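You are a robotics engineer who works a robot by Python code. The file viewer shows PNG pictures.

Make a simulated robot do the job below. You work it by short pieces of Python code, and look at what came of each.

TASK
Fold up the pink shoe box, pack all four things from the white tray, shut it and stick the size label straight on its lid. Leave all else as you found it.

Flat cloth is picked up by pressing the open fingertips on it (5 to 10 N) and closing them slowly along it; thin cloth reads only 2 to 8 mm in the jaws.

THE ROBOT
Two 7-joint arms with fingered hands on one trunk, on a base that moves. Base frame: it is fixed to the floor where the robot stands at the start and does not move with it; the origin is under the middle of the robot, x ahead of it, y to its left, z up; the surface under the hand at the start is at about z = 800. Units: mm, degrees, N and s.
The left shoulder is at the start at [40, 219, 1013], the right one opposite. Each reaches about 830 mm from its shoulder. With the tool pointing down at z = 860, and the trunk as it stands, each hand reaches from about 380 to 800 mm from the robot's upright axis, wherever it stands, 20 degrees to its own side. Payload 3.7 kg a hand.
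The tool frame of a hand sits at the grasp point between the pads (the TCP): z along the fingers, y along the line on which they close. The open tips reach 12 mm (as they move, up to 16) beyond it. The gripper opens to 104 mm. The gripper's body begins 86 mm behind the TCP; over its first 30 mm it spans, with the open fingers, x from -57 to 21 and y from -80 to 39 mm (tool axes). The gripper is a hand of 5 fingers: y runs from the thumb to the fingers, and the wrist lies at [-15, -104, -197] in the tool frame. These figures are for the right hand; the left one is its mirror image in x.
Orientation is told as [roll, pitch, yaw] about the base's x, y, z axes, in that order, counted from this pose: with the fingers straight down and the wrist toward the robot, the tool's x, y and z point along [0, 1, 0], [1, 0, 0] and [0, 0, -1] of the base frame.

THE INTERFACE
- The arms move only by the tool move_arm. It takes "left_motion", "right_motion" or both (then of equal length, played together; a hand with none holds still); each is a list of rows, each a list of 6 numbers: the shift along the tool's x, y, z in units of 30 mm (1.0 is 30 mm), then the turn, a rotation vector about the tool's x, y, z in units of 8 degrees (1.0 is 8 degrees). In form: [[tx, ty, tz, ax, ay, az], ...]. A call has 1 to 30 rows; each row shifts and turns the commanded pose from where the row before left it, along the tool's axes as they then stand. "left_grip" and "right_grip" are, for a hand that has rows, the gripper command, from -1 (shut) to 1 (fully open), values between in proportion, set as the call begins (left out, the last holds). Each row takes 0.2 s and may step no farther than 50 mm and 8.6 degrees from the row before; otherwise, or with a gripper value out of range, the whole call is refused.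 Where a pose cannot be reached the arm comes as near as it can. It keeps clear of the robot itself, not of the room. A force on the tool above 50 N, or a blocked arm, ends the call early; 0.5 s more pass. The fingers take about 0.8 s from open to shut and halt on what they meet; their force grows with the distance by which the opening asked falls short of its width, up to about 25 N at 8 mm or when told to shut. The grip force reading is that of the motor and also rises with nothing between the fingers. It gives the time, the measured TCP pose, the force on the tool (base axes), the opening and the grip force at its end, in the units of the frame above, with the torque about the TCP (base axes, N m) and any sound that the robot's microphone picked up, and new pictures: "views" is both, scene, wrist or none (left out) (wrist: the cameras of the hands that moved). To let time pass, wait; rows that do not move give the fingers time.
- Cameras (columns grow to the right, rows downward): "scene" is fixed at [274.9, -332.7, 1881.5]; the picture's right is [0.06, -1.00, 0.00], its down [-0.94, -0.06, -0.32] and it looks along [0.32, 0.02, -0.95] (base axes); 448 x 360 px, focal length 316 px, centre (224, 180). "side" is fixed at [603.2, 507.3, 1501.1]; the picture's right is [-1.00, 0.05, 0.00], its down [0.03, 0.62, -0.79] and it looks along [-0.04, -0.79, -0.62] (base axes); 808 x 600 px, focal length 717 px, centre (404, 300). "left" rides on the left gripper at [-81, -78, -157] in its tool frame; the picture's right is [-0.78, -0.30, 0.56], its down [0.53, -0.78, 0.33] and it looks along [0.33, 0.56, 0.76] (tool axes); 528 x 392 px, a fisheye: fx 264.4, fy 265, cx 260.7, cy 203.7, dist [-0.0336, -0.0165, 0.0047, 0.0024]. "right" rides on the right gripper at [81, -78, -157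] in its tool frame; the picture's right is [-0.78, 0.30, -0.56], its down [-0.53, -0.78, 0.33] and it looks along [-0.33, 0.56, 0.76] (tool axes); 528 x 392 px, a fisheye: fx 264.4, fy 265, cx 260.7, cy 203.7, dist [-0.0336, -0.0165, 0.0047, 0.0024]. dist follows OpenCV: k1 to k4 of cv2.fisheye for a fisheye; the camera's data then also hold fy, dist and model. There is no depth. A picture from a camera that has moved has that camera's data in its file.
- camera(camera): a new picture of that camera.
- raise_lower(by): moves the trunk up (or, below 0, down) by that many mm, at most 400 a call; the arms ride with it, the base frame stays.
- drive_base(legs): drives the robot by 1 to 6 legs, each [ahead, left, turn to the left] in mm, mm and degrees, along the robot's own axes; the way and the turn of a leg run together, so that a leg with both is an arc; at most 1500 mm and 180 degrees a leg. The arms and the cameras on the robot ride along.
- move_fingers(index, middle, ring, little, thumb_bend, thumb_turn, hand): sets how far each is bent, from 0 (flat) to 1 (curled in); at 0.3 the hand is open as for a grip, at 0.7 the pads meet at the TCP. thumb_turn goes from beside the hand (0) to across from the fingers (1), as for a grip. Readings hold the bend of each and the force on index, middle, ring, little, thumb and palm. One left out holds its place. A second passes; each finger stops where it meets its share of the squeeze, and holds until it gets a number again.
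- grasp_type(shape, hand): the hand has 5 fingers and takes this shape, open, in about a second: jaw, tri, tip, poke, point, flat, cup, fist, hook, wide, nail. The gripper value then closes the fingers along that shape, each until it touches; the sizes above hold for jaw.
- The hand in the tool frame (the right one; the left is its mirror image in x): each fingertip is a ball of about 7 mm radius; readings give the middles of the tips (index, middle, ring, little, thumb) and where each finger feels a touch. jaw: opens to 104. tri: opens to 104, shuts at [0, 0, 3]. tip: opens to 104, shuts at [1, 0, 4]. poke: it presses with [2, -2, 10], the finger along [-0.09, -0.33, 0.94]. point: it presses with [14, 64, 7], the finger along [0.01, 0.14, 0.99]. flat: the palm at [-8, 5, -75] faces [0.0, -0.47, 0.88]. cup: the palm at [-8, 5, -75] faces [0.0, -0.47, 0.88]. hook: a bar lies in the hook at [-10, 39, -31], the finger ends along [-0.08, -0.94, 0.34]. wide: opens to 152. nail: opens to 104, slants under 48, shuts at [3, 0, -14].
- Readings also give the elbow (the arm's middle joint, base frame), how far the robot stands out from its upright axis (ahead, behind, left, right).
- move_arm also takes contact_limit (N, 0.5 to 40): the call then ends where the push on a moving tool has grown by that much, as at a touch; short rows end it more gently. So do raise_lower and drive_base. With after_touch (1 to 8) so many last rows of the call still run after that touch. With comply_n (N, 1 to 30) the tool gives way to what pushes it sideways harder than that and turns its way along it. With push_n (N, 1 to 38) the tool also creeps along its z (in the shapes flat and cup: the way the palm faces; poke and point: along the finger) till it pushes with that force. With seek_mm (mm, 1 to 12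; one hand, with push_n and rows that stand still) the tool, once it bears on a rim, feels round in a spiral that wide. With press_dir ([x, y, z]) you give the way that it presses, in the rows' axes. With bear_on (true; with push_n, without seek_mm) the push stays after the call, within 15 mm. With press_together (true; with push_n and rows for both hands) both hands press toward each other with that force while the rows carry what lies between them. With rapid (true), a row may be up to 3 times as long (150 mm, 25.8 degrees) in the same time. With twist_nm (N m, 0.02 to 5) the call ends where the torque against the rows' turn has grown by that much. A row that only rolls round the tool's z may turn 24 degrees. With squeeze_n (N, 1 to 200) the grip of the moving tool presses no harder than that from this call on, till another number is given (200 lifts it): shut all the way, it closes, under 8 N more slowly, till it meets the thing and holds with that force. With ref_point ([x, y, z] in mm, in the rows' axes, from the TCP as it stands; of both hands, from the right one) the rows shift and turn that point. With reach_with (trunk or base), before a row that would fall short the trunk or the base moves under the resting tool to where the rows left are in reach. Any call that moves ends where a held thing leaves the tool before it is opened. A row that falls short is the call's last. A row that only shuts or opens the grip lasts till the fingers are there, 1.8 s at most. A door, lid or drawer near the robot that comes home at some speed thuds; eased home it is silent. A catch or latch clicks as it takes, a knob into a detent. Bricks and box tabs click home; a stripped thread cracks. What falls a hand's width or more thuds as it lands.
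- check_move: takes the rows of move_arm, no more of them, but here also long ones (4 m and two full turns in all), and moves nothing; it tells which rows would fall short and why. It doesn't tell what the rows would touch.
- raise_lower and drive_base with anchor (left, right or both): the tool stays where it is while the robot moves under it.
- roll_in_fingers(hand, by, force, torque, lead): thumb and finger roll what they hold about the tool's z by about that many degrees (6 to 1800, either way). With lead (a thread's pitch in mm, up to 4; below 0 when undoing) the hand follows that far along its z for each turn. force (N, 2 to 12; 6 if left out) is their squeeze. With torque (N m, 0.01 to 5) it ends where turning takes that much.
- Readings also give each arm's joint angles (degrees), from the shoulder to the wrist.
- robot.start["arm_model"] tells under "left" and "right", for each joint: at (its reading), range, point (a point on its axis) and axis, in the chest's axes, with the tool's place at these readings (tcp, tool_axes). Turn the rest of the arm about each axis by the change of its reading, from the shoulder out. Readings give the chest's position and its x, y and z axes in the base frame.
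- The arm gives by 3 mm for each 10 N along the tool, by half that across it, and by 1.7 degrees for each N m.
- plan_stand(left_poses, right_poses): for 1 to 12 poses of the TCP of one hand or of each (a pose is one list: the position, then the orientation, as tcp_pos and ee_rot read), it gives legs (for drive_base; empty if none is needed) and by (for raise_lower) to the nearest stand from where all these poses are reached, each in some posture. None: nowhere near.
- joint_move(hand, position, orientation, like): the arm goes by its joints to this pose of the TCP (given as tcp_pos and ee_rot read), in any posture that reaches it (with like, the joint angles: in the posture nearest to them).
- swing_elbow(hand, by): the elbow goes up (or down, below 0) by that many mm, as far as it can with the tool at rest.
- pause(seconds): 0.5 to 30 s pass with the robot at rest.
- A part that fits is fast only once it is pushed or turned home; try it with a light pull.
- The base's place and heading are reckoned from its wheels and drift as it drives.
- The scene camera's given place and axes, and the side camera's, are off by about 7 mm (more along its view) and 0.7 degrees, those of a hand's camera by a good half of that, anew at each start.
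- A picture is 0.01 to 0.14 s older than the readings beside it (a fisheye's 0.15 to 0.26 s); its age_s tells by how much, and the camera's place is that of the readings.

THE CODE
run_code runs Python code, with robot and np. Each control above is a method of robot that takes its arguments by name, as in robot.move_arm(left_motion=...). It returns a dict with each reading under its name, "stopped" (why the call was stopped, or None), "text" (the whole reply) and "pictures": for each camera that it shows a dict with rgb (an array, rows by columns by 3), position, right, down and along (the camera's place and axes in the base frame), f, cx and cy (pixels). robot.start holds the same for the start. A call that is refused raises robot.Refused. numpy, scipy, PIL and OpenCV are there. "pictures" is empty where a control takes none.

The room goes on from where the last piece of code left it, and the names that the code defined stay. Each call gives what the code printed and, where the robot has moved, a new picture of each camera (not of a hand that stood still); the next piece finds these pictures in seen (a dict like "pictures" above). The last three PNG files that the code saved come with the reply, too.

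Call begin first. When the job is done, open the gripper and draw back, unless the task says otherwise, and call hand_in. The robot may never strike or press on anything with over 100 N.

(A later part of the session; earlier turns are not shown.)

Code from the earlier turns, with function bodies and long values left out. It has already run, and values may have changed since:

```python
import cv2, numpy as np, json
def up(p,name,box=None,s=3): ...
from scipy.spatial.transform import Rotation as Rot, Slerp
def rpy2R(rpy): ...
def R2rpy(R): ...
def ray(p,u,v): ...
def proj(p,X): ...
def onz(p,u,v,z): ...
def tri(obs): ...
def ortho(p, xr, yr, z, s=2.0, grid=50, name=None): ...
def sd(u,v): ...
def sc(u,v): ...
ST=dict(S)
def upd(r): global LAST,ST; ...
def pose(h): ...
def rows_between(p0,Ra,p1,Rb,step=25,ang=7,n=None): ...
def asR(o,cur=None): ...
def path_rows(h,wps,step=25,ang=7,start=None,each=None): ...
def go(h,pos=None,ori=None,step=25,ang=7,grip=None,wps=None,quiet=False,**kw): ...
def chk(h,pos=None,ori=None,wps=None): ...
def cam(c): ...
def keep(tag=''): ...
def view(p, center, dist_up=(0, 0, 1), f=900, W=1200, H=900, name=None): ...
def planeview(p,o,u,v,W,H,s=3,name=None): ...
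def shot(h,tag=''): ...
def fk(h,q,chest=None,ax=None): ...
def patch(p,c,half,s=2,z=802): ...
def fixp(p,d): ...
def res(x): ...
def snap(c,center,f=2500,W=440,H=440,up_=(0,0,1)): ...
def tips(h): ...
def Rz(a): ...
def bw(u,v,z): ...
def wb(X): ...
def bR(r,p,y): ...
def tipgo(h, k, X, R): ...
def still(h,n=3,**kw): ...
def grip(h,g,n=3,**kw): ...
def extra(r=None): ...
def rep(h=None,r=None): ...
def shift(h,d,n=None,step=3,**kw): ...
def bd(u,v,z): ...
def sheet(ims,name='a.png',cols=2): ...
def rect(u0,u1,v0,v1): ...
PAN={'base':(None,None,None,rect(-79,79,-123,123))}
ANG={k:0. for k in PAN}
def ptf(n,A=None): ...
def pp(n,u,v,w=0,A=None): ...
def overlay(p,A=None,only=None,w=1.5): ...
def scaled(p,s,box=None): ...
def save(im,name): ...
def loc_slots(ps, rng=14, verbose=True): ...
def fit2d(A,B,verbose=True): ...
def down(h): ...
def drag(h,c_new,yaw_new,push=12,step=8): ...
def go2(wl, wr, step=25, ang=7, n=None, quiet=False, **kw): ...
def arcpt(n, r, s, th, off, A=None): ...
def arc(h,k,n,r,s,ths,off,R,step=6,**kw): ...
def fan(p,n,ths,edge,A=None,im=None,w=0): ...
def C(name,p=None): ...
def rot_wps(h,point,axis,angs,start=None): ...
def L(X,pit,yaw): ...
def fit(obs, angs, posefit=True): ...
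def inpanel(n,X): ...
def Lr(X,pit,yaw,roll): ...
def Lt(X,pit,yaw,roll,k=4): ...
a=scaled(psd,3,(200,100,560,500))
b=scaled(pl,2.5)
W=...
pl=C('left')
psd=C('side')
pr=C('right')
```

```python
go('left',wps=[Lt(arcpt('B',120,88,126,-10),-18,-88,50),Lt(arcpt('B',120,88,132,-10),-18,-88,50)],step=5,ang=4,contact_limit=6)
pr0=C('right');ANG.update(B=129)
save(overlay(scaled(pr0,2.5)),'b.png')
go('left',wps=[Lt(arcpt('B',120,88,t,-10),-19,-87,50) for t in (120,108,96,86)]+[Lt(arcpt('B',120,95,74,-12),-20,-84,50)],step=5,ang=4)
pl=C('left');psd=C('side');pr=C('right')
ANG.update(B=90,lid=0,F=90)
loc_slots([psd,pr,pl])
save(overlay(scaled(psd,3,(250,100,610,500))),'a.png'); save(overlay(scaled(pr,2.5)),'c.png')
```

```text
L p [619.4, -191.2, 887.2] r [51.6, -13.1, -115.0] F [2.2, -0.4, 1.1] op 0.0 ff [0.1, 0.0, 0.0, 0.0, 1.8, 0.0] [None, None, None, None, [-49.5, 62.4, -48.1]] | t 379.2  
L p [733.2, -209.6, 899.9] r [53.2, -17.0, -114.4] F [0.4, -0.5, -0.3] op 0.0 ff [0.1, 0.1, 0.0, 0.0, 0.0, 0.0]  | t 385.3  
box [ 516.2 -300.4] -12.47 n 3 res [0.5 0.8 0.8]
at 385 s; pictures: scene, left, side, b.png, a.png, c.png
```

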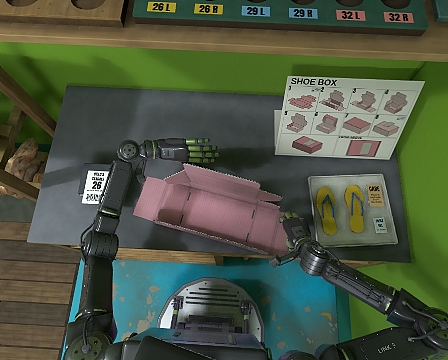

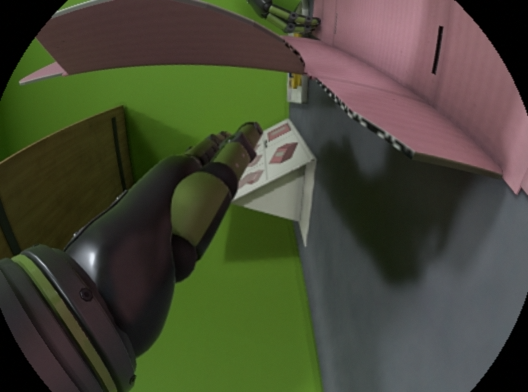

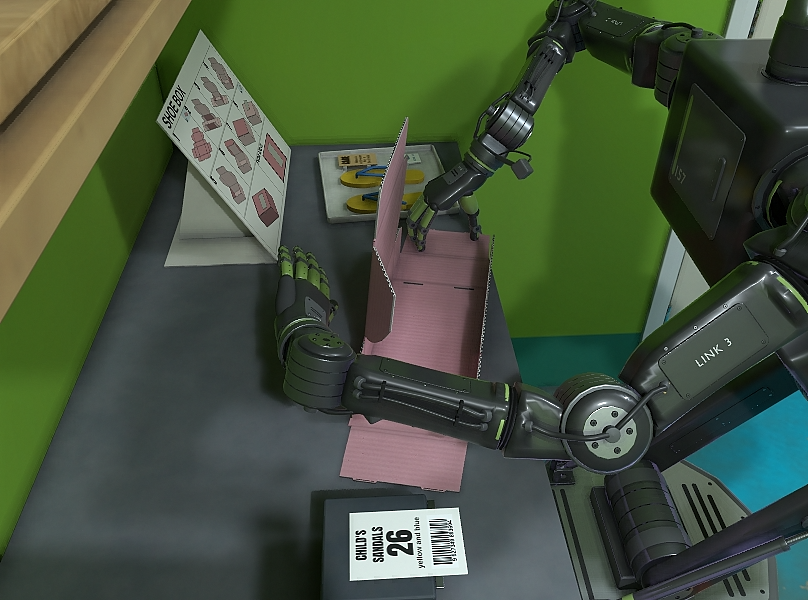

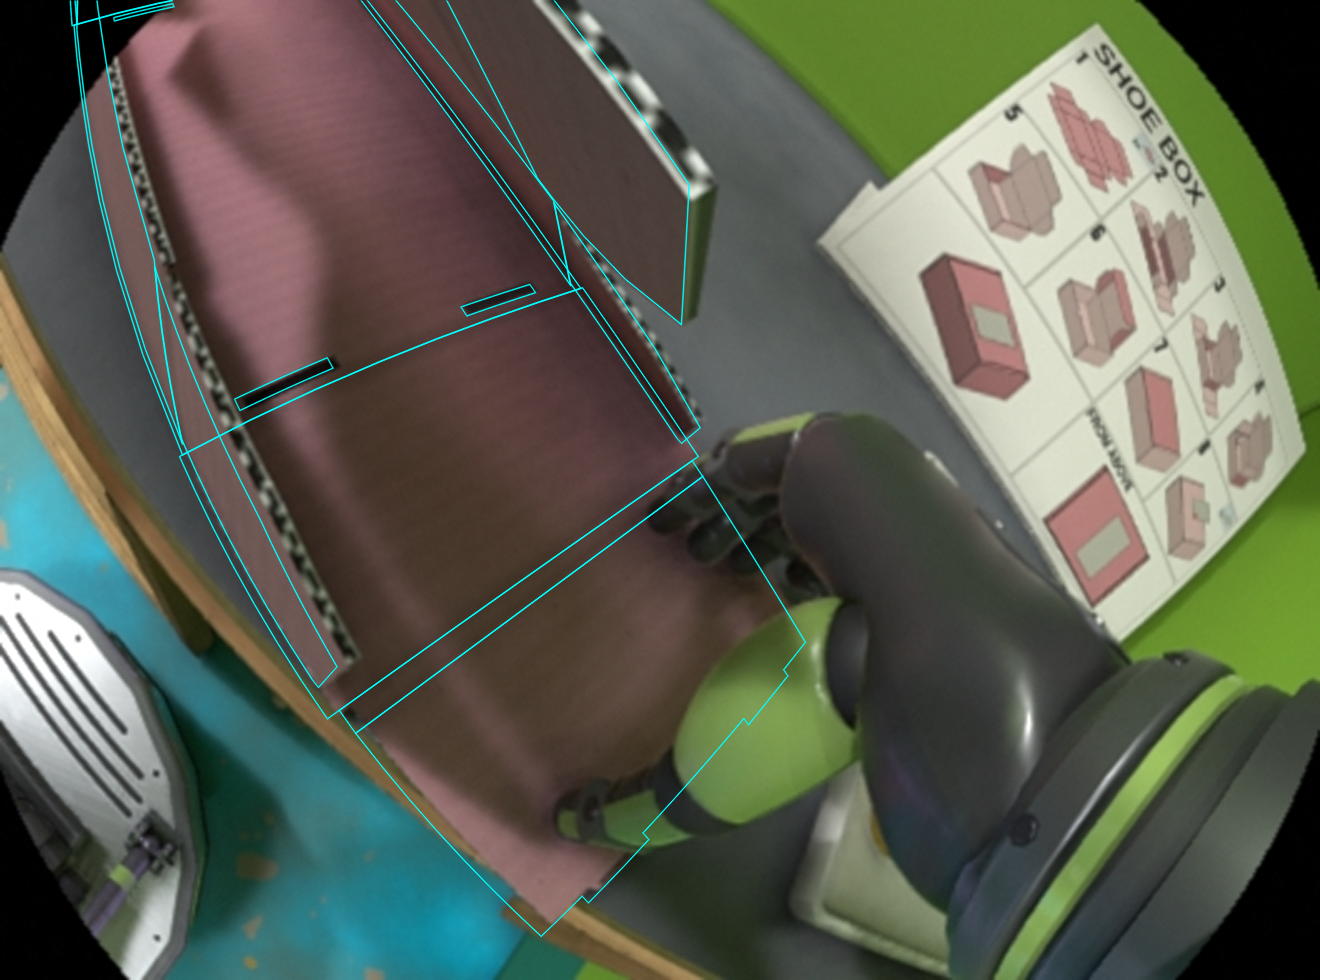

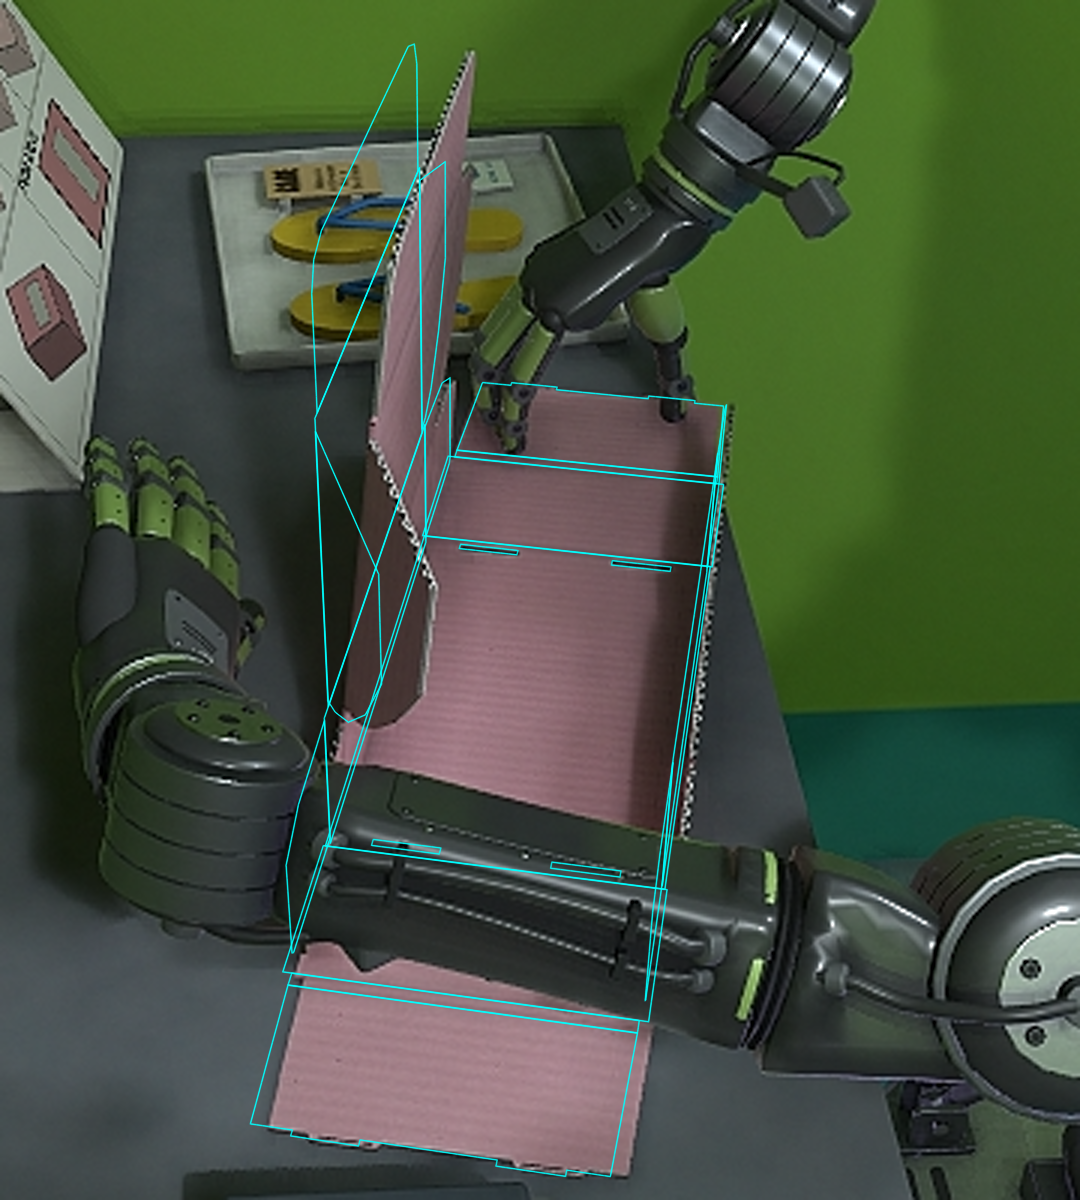

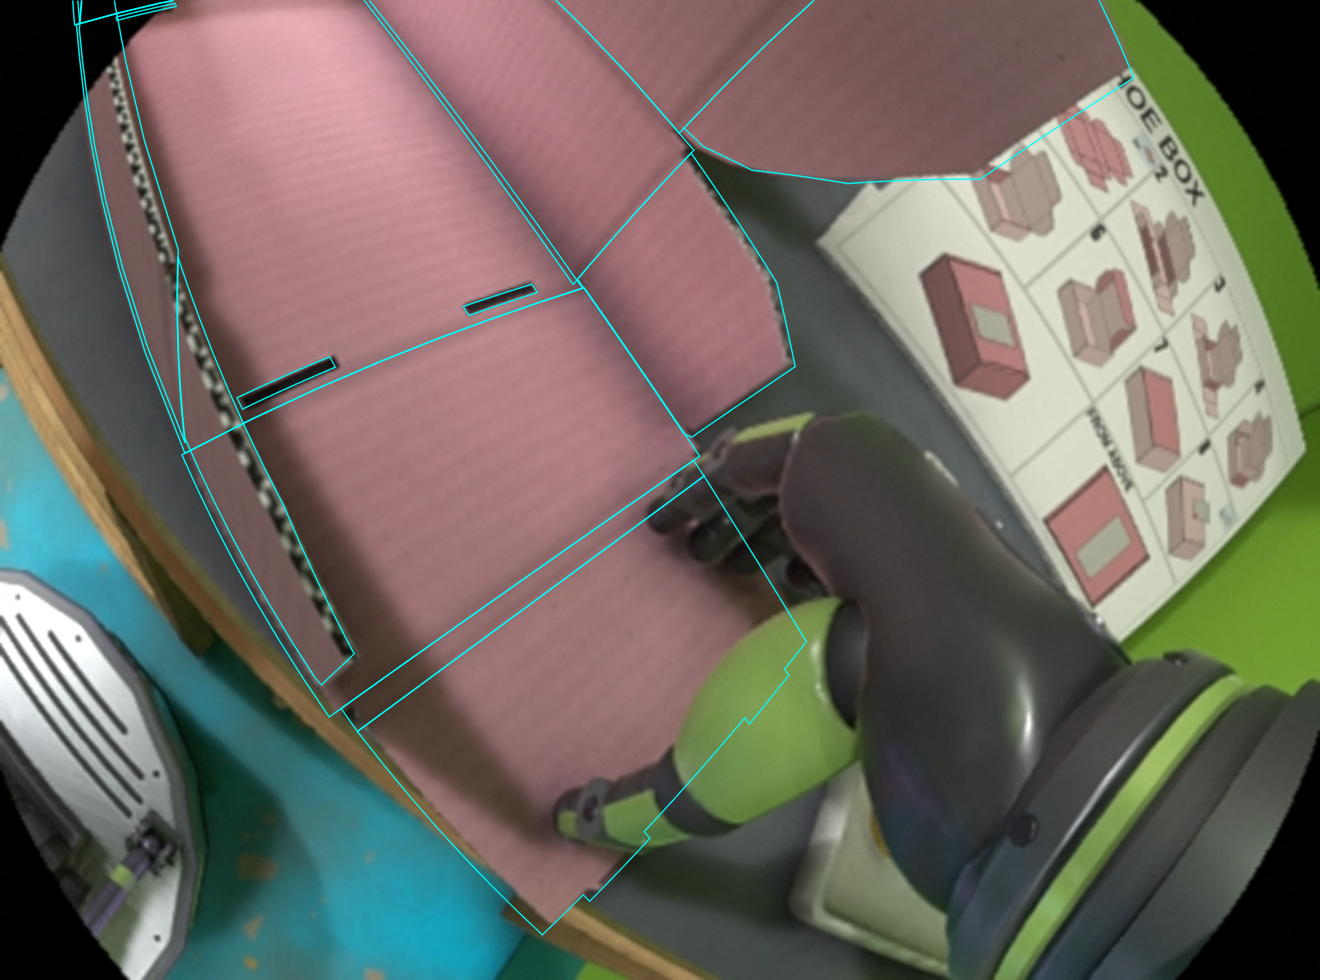

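```python
a=scaled(psd,3,(250,100,610,500));c=scaled(pr,2.5)
fit([(a,'IL',(73.5,284),(269,1127)),(a,'IL',(-73.5,284),(627,1177)),(a,'base',(42,-116.9),(489,551)),(a,'base',(-42,-116.9),(642,566)),(a,'BeR',(139,-194.5),(455,382)),(a,'lid',(310,111.5),(372,418)),(a,'WL',(279,180.5),(436,582)),
(c,'base',(42,-116.9),(500,299)),(c,'base',(-42,-116.9),(288,381)),(c,'BeR',(139,-194.5),(787,364),0),(c,'WR',(223,-180.5),(978,181)),(c,'FeR',(-139,-194.5),(347,656),0)],['B','lid','WL','F'])
p,R=pose('left')
go('left',wps=[(p+bd(0,110,50),R),(np.array([600,-20,1000.]),rpy2R([0,5,-60]))],step=15)
upd(robot.grasp_type(shape='point',hand='left')); upd(robot.move_fingers(index=0.0,hand='left')); upd(robot.pause(seconds=3))
print(ST['left_fingertips'],ST['left_bend'])
pl=C('left');psd=C('side')
save(view(psd,pose('left')[0]+[0,0,70],(0,0,1),2200,1000,800)['rgb'],'a.png');save(view(C('scene'),pose('left')[0]+[0,0,70],(1,0,0),2200,1000,800)['rgb'],'b.png')
```

```text
box [ 513.8 -300.1] -11.52 {'B': 94.7, 'lid': -0.3, 'WL': 35.6, 'F': 89.6} res [1.2 0.4 0.4 0.4 1.5 3.7 1.5 0.4 1.3 0.8 2.5 1.8]
L p [602.2, -19.4, 1001.3] r [0.1, 5.3, -60.0] F [-0.2, -0.7, -0.9] op 0.0 ff [0.0, 0.0, 0.0, 0.0, 0.0, 0.1]  | t 390.7  
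[[-11.7, 95.9, -25.2], [8.3, -7.9, -56.9], [25.4, -9.6, -62.6], [37.2, -9.0, -64.7], [-17.7, 30.8, -26.9]] [0.0, 1.0, 0.99, 0.99, 0.99, 0.87]
at 396 s; pictures: scene, left, side, a.png, b.png
```

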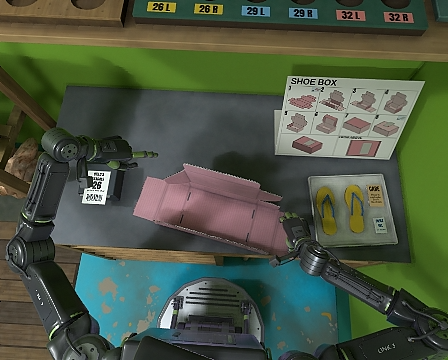

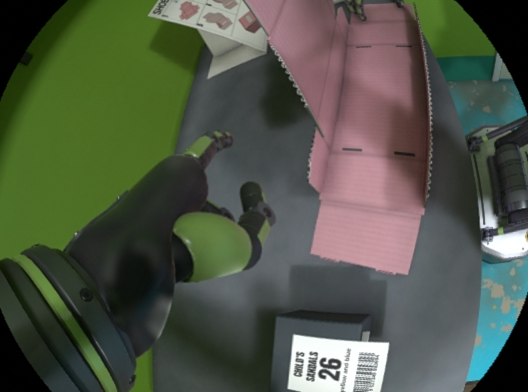

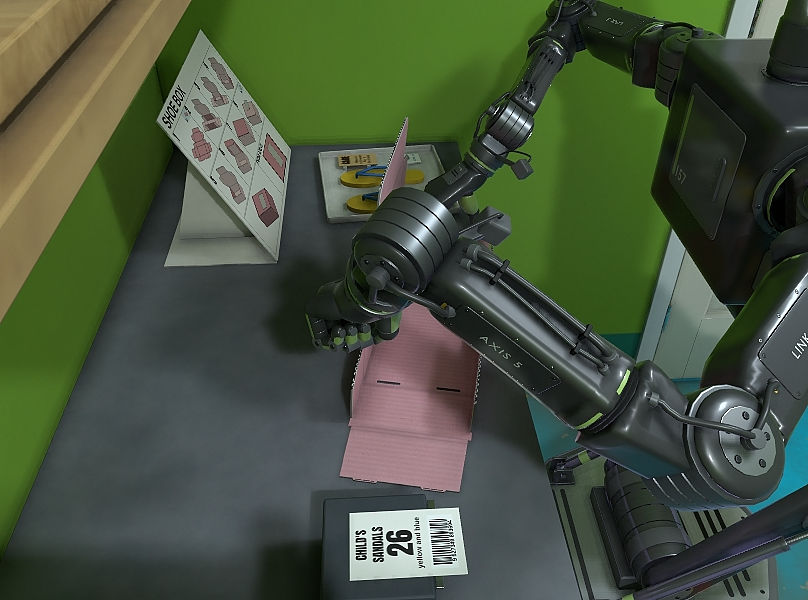

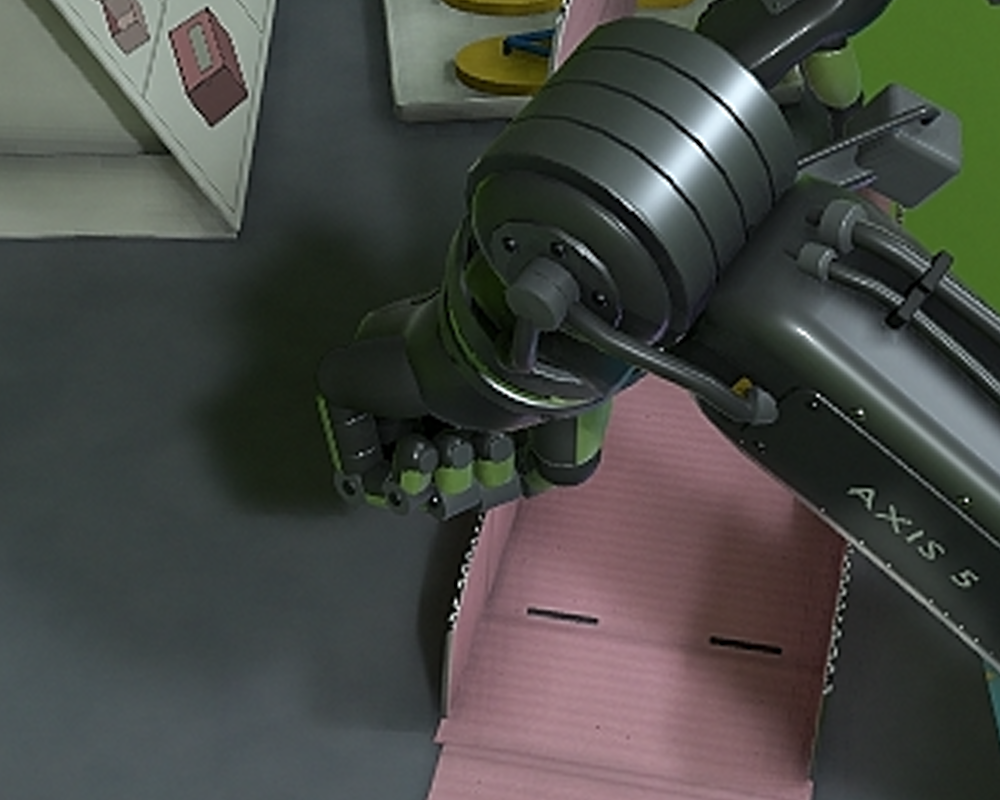

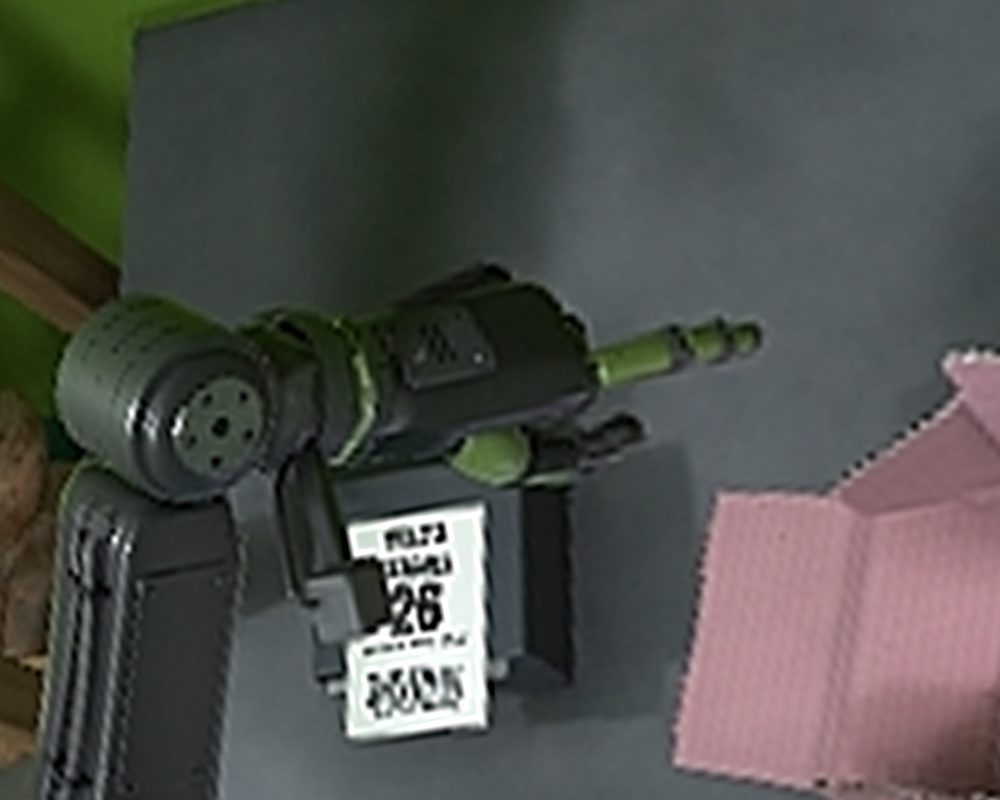

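```python
def handspheres(h,tipsl=None):
    s=1 if h=='right' else -1
    T=np.array(ST[h+'_fingertips'] if tipsl is None else tipsl,float)*[s,1,1]
    out=[]
    mcp=np.array([[7,22,-72],[-11,24,-74],[-28,21,-74],[-44,14,-80.]])
    Ls=[88,94,88,72]
    for i in range(4):
        a,b=mcp[i],T[i];d=b-a;L=np.linalg.norm(d)
        # circular arc of length Ls[i], bulging to the back of the hand
        ratio=min(L/(Ls[i]*1.05),0.999);ph=0.05
        for _ in range(60): ph=min(np.sin(ph)/ratio if ph<1.5 else ph+0.5*(np.sin(ph)/ratio-ph),3)
        e=d/L;nrm=np.array([0,e[2],-e[1]]);Rr=L/2/np.sin(ph)
        for t in np.linspace(-1,1,9):
            out.append((a+d/2+e*Rr*np.sin(ph*t)+nrm*Rr*(np.cos(ph*t)-np.cos(ph)),7.5 if t>0.4 else 9,'f%d'%i))
    tb=np.array([4,-26,-92.]);d=T[4]-tb;L=np.linalg.norm(d);bul=np.sqrt(max(0,102**2-L**2))*0.42;e=d/L;nrm=np.array([0,-e[2],e[1]])
    for t in np.linspace(0,1,9): out.append((tb+d*t+nrm*bul*4*t*(1-t),17-9*min(1,t*1.6),'th'))
    for t in np.linspace(0,1,4):
        for x in(4,-16,-38): out.append((np.array([x*(1-.3*t)-4*t,16-62*t,-82-42*t]),19+5*t,'palm'))
    out+=[(np.array([-15,-62,-142.]),42,'flange'),(np.array([-15,-104,-197.]),52,'wrist'),(np.array([86,-86,-168.]),27,'cam'),(np.array([48,-78,-162.]),12,'brk')]
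    return [(c*[s,1,1],r,n) for c,r,n in out]
def polydist(q,poly):
    poly=np.array(poly,float);d=cv2.pointPolygonTest(poly.astype(np.float32),(float(q[0]),float(q[1])),True)
    return np.hypot(max(0,-d),q[2])-1.5
def boxd(X,lo,hi): return np.linalg.norm(np.maximum(0,np.maximum(np.array(lo)-X,X-np.array(hi))))
def clear(h,p,R,A=None,skip=(),top=4,tipsl=None,ret=False):
    res={}
    tf={n:ptf(n,A) for n in PAN}
    for c,r,nm in handspheres(h,tipsl):
        X=p+R@c
        ds={n:polydist((X-tf[n][1])@tf[n][0],PAN[n][3])-r for n in PAN if n not in skip}
        ds['table']=(X[2]-800-r) if X[0]>394 else np.hypot(394-X[0],max(0,X[2]-800))-r
        ds['disp']=boxd(X,[510,49,800],[654,163,877])-r
        ds['tray']=boxd(X,[425,-915,800],[708,-615,822])-r
        ds['card']=(max((X-np.array([763,0,803]))@np.array([-0.865,0,0.503]),X[1]+483,X[2]-1063))-r
        for k,v in ds.items():
            if v<res.get((nm,k),1e9): res[(nm,k)]=v
    o=sorted(res.items(),key=lambda kv:kv[1])[:top]
    return ' '.join('%s/%s:%.0f'%(k[0],k[1],v) for k,v in o)
def TP(h,k,X,Q): return (tipgo(h,k,X,Q),Q)
Q=bR(0,0,-15)
X0=pp('WL',245,165,22);print(wb(X0))
W=[TP('left',0,X0+bd(-20,0,10),Q),TP('left',0,X0,Q),TP('left',0,X0+bd(55,0,0),Q)]
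for w in W: print(clear('left',*w))
chk('left',wps=W);
```

```text
[ 17.  142.2 963.2]
f0/WL:29 f0/lid:66 f1/WL:68 f2/WL:74
f0/WL:13 f1/WL:49 f0/lid:49 f2/WL:56
f0/WL:-9 f1/WL:2 th/WL:14 palm/WL:14
every row is in reach
left fingertips at the last pose, as now bent (base frame): [[611.0, -175.0, 963.0], [529.0, -110.0, 995.0], [533.0, -94.0, 1000.0], [540.0, -84.0, 1003.0], [551.0, -151.0, 965.0]]
at 396 s; pictures: scene, side
```

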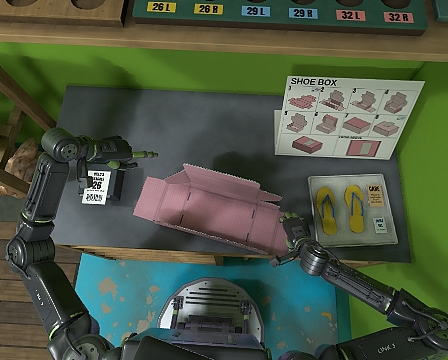

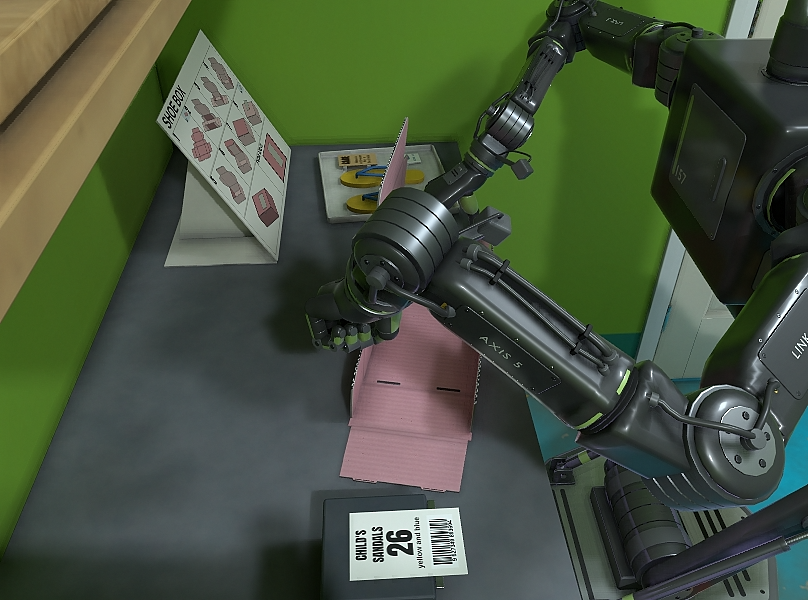

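```python
def pathclear(h,W,A=None,skip=(),n=4):
    p,R=pose(h)
    for q,Q in W:
        Q=asR(Q,R);sl=Slerp([0,1],Rot.from_matrix([R,Q]))
        for t in np.linspace(0,1,n+1)[1:]:
            print('  ',clear(h,p+(np.array(q)-p)*t,sl(t).as_matrix(),A,skip,top=3))
        p,R=np.array(q,float),Q;print('--')
Q=bR(0,0,-15)
W=[(pose('left')[0]+[-60,15,0],pose('left')[1]),(np.array([440,-10,990.]),pose('left')[1]),TP('left',0,bw(0,153,963),Q)]
pathclear('left',W,n=2)
go('left',wps=W,step=20)
for u in (35,55,75,88):
    go('left',wps=[TP('left',0,bw(u,153,963),Q)],step=4)
pr0=C('right');ps0=C('side')
go('left',wps=[TP('left',0,bw(20,153,963),Q)],step=6)
pl=C('left');psd=C('side');pr=C('right')
ANG.update(B=88,lid=0,WL=25)
save(overlay(scaled(ps0,3,(250,100,610,500))),'b.png');save(overlay(scaled(psd,3,(250,100,610,500))),'a.png'); save(overlay(scaled(pl,2.5)),'c.png')
```

```text
f0/WL:50 th/WL:86 f0/lid:93
   f0/WL:42 th/WL:96 f0/lid:100
--
   f0/WL:51 f1/WL:113 th/WL:116
   f0/WL:91 f0/FeL:125 f0/F:135
--
   f0/WL:49 f1/WL:98 f2/WL:104
   f0/WL:21 f1/WL:68 f0/lid:69
--
L p [463.0, -95.3, 938.5] r [-0.3, -0.1, -26.6] F [0.3, 0.4, 0.9] op 50.5 ff [0.0, 0.0, 0.0, 0.0, 0.0, 0.0]  | t 399.7  
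L p [498.1, -104.4, 936.7] r [0.3, 0.3, -26.6] F [-0.4, -0.8, -0.3] op 50.5 ff [0.0, 0.0, 0.0, 0.1, 0.1, 0.0]  | t 402.1  
L p [517.2, -108.0, 937.3] r [-0.2, -0.1, -26.3] F [-0.6, -0.3, -0.3] op 50.5 ff [0.1, 0.0, 0.0, 0.0, 0.0, 0.0]  | t 403.5  
L p [537.9, -114.2, 937.8] r [-0.3, -0.1, -26.9] F [-0.2, -0.3, -0.5] op 50.7 ff [0.3, 0.1, 0.0, 0.0, 0.0, 0.0]  | t 405.0  
L p [548.8, -109.8, 938.4] r [0.2, -0.1, -26.4] F [0.0, -0.5, 0.3] op 50.2 ff [0.1, 0.0, 0.0, 0.0, 0.0, 0.1]  | t 406.8  
L p [482.9, -101.1, 940.5] r [0.2, -0.1, -26.4] F [0.3, 0.8, 0.5] op 50.1 ff [0.1, 0.1, 0.0, 0.1, 0.0, 0.1]  | t 409.6
at 410 s; pictures: scene, left, side, b.png, a.png, c.png
```

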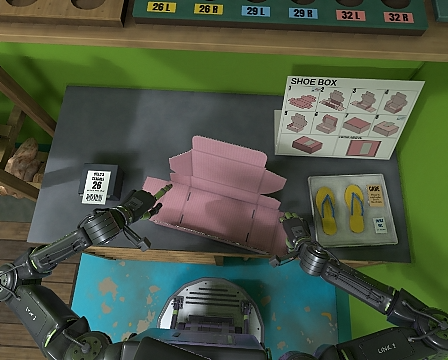

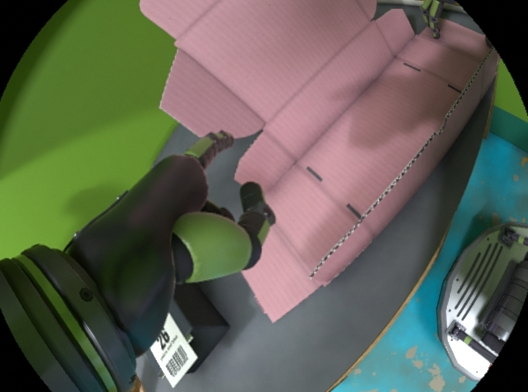

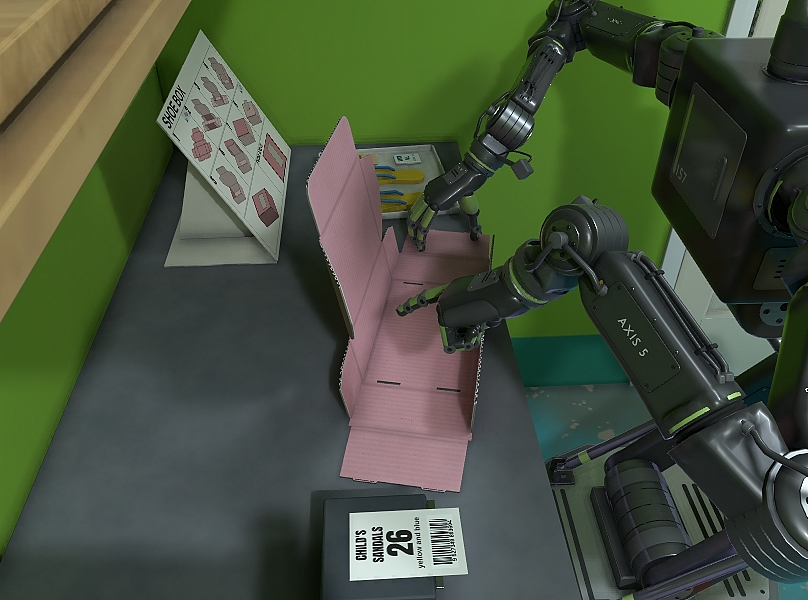

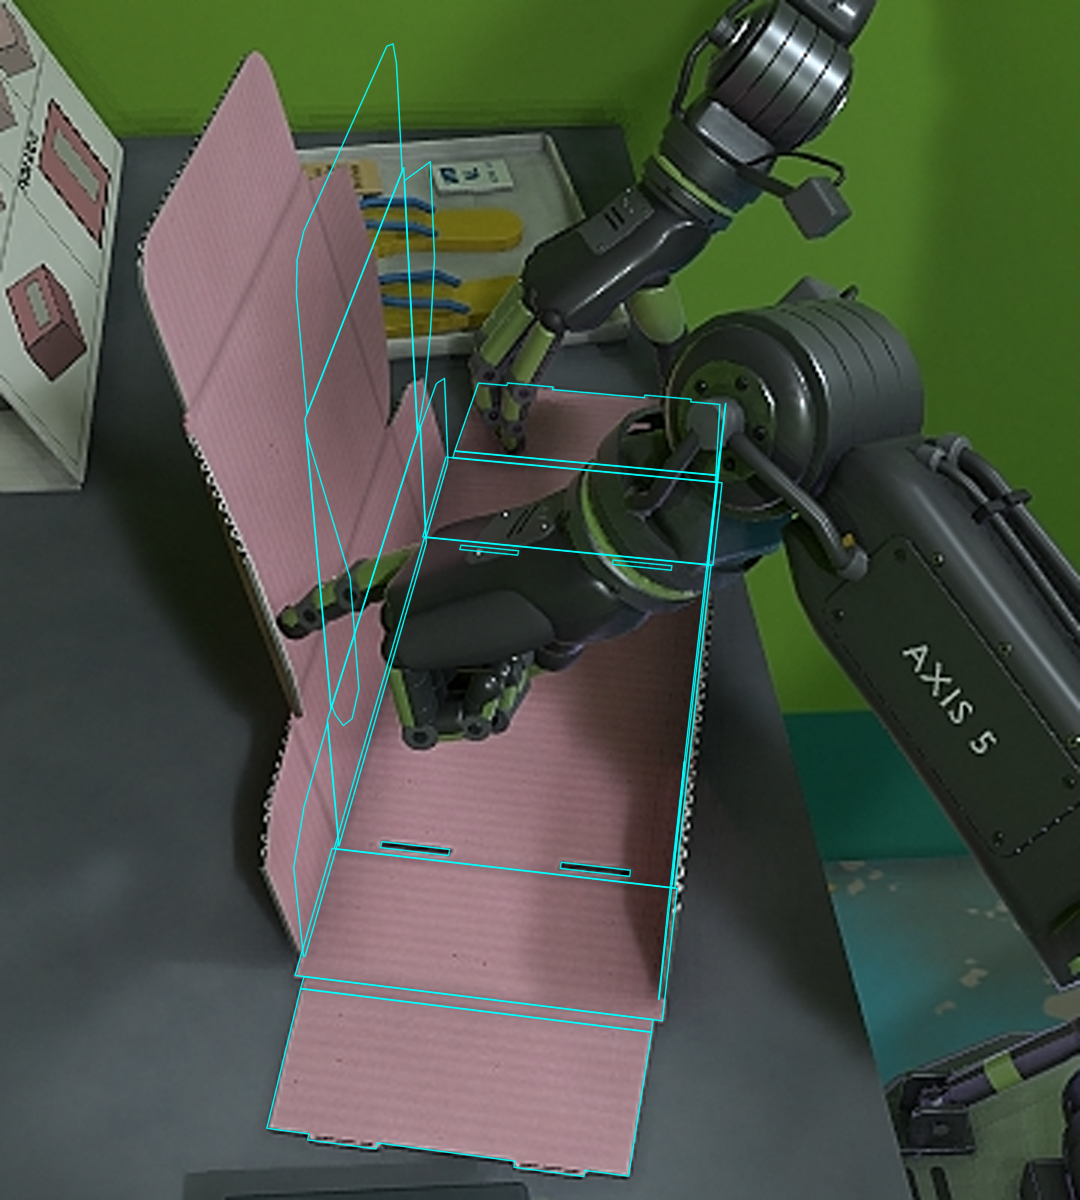

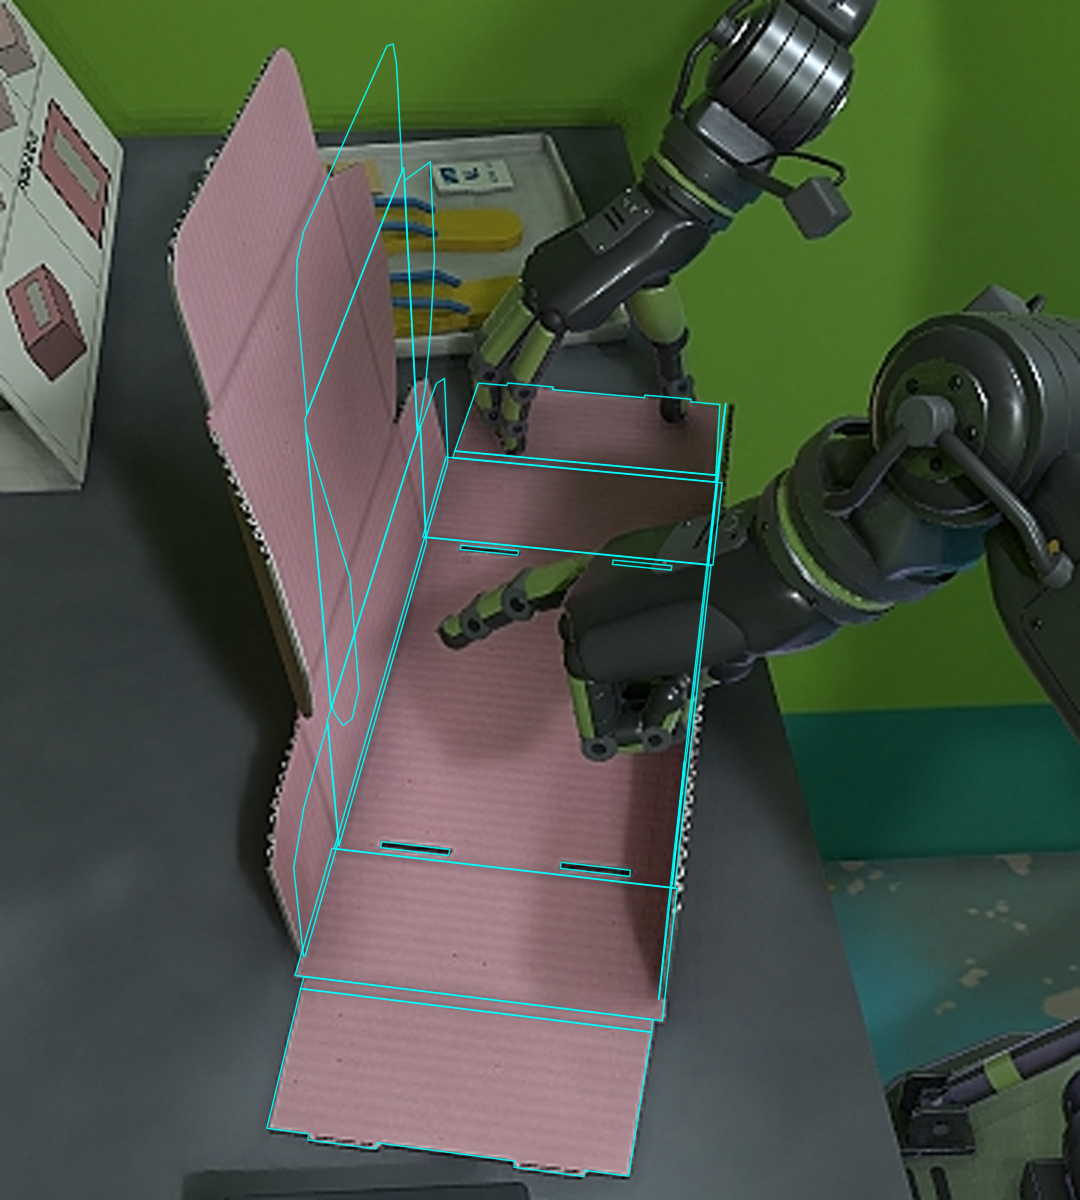

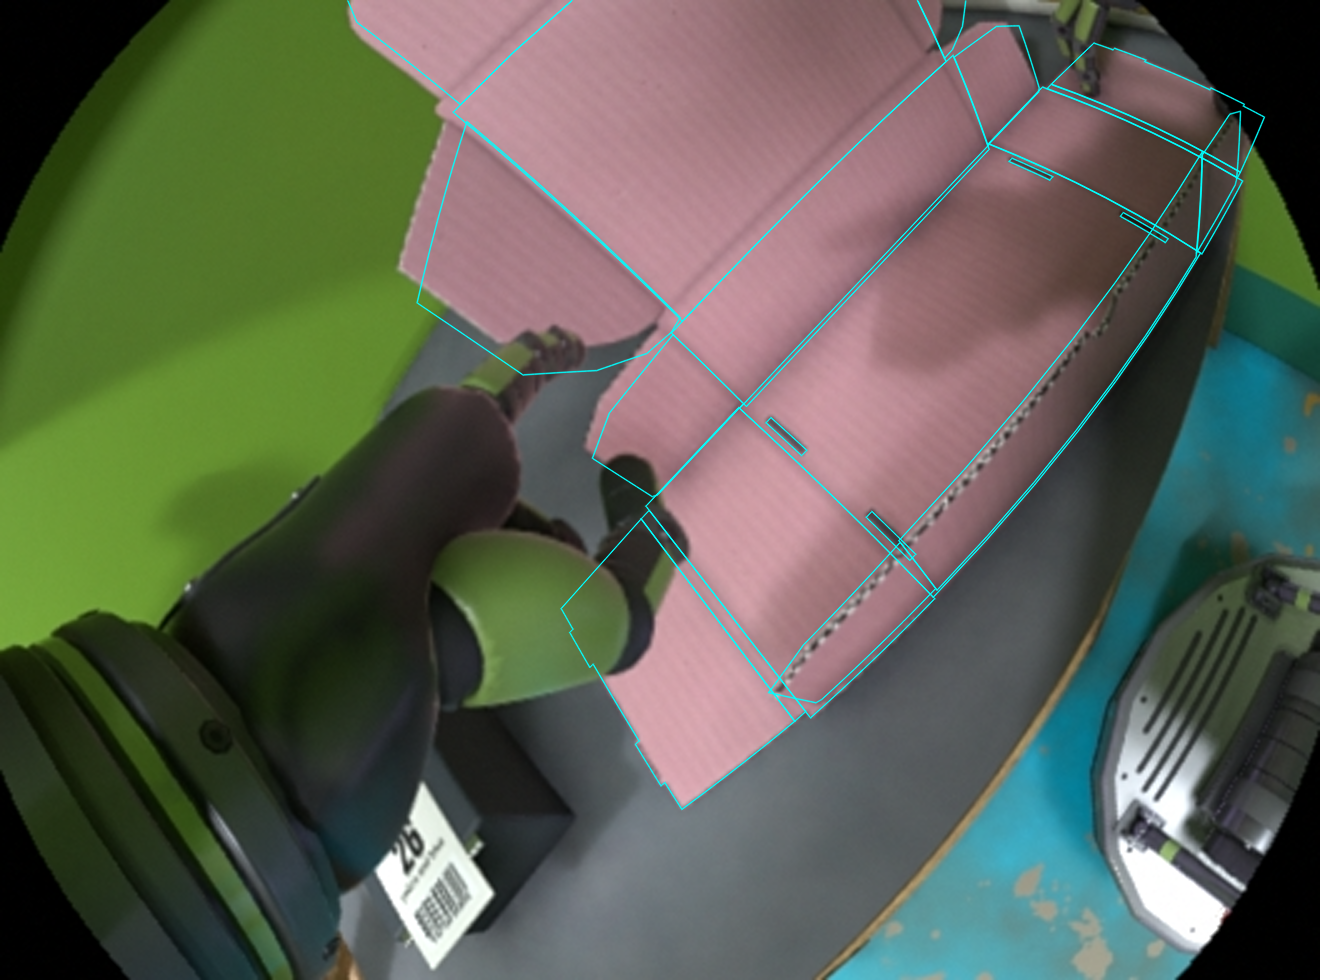

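```python
ANG.update(B=79,lid=-2,WL=28,F=88)
def earpath(h,n,s,ths,yaws,pit=8,r=58,off=-8.5):
    return [TP(h,0,arcpt(n,r,s,t,off),bR(0,pit,y)) for t,y in zip(ths,yaws)]
Q=bR(0,8,-72)
A0=[TP('left',0,bw(10,215,960),bR(0,4,-40)),TP('left',0,bw(95,225,930),Q),TP('left',0,arcpt('BeL',92,102,-8,-9),Q),TP('left',0,arcpt('BeL',58,102,-8,-9),Q)]
pathclear('left',A0,n=2)
ths=[0,15,30,45,60,75,90,105,118,128];WE=earpath('left','BeL',102,ths,[-72]*10)
for t,w in zip(ths,WE):
    A=dict(ANG);A['BeL']=t;print(t,wb(w[0]+w[1]@np.array(ST['left_fingertips'][0])),clear('left',*w,A=A))
chk('left',wps=A0+WE);
```

```text
f0/WL:53 th/FeL:98 f0/lid:109
   f0/WL:71 f2/disp:102 f1/disp:105
--
   f0/WL:41 f0/BeL:85 f2/disp:94
   f0/WL:50 f0/BeL:67 th/disp:86
--
   f0/BeL:20 th/disp:51 f1/disp:58
   f0/table:12 f0/BeL:17 th/IL:21
--
   f0/BeL:7 f0/table:13 f0/OL:20
   f0/BeL:-3 f0/table:13 f0/OL:19
--
0 [ 91.7 177.5 822.5] f0/BeL:-9 f0/table:15 f0/OL:15 th/IL:23
15 [ 76.7 177.7 825.4] f0/BeL:-5 f0/OL:15 f0/table:18 f0/SL:25
30 [ 62.1 174.  828.2] f0/BeL:-0 f0/OL:18 f0/table:21 th/IL:29
45 [ 49.  166.5 830.8] f0/BeL:-0 f0/OL:20 f0/table:23 th/IL:31
60 [ 38.3 155.9 832.9] f0/BeL:-1 f0/OL:22 f0/table:25 th/IL:33
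75 [ 30.6 142.7 834.3] f0/BeL:-1 f0/OL:24 f0/table:27 f0/base:29
90 [ 26.5 128.  835.1] f0/BeL:-0 f0/OL:25 f0/base:25 f0/table:28
105 [ 26.2 112.7 835.2] f0/BeL:-0 f0/base:25 f0/OL:26 f0/table:28
118 [ 29.2  99.8 834.6] f0/BeL:-0 palm/WL:19 f0/base:24 f0/table:27
128 [ 33.4  90.5 833.8] f0/BeL:-0 palm/WL:11 f3/WL:20 f0/base:23
every row is in reach
left fingertips at the last pose, as now bent (base frame): [[565.0, -218.0, 830.0], [575.0, -119.0, 877.0], [591.0, -115.0, 883.0], [603.0, -115.0, 885.0], [552.0, -155.0, 842.0]]
at 410 s; pictures: scene, side
```

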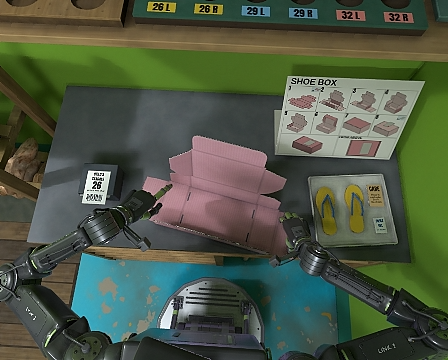

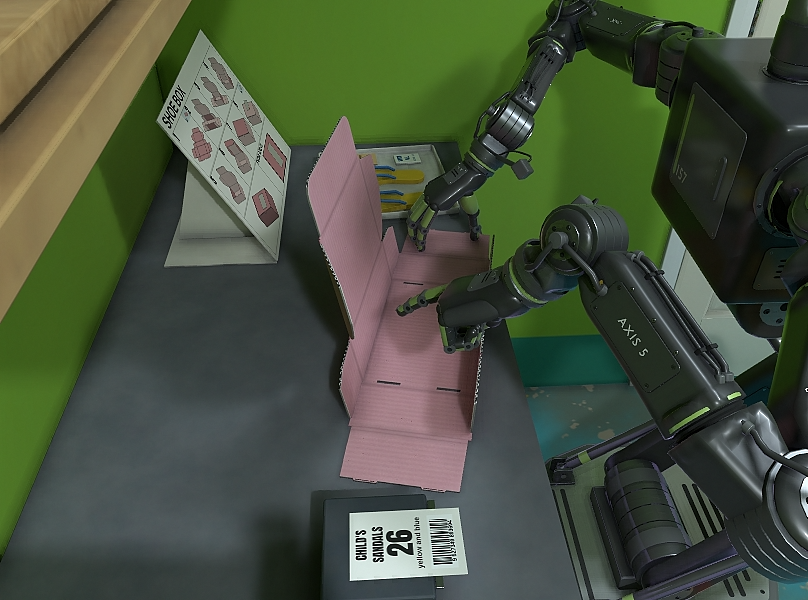

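```python
Q=bR(0,8,-82)
A0=[TP('left',0,bw(10,215,960),bR(0,4,-40)),TP('left',0,bw(100,225,930),Q),TP('left',0,arcpt('BeL',92,102,-12,-9),Q),TP('left',0,arcpt('BeL',58,102,-16,-9),Q)]
ths=[0,15,30,45,60,75,90,105,118,128];WE=earpath('left','BeL',102,ths,[-82,-80,-76,-72,-70,-68,-66,-63,-60,-58])
r=chk('left',wps=A0+WE)
go('left',wps=A0[:3],step=15); go('left',wps=A0[3:],step=6,contact_limit=3)
for i in range(0,10,2):
    r=go('left',wps=WE[i:i+2],step=5,contact_limit=5)
    if r['stopped']: break
ANG['BeL']=ths[i+1]
pl0=C('left')
save(overlay(scaled(pl0,2.5)),'b.png')
```

```text
every row is in reach
left fingertips at the last pose, as now bent (base frame): [[565.0, -218.0, 830.0], [551.0, -119.0, 877.0], [565.0, -111.0, 883.0], [577.0, -109.0, 886.0], [537.0, -160.0, 843.0]]
L p [681.4, -22.2, 805.2] r [-0.3, 7.8, -93.3] F [-0.2, 0.1, -0.1] op 50.1 ff [0.0, 0.0, 0.0, 0.0, 0.0, 0.0]  | t 415.3  
L p [673.0, -53.3, 806.9] r [0.0, 8.1, -93.8] F [-0.2, -1.3, 0.8] op 50.1 ff [0.0, 0.1, 0.1, 0.0, 0.0, 0.0]  | t 417.1  
L p [637.6, -42.4, 815.0] r [-0.1, 8.3, -91.5] F [-0.3, -0.4, 0.0] op 50.7 ff [0.7, 0.0, 0.0, 0.0, 0.0, 0.1] [[-20.1, 85.0, -37.7], None, None, None, None] | t 419.2  
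L p [598.5, -48.0, 819.2] r [0.0, 7.8, -83.3] F [0.8, 1.9, -0.5] op 50.6 ff [1.5, 0.0, 0.1, 0.0, 0.1, 0.0] [[-22.4, 103.2, -24.2], None, None, None, None] | t 421.5  
L p [566.2, -66.6, 824.5] r [-0.1, 7.9, -79.7] F [0.7, 0.6, -1.1] op 47.4 ff [0.9, 0.0, 0.0, 0.0, 0.1, 0.0] [[-14.0, 100.9, -19.7], None, None, None, None] | t 423.7  
L p [547.2, -96.4, 823.3] r [0.3, 7.9, -74.8] F [-0.8, 0.5, 0.5] op 46.8 ff [0.5, 0.0, 0.0, 0.1, 0.0, 0.1] [[-6.7, 97.7, -16.5], None, None, None, None] | t 425.9  
L p [542.7, -121.3, 821.6] r [-0.1, 8.3, -69.3] F [-0.1, 1.1, -0.7] op 50.8 ff [1.0, 0.1, 0.0, 0.0, 0.0, 0.1] [[-15.2, 105.3, -24.9], None, None, None, None] | t 427.7
at 428 s; pictures: scene, left, side, b.png
```

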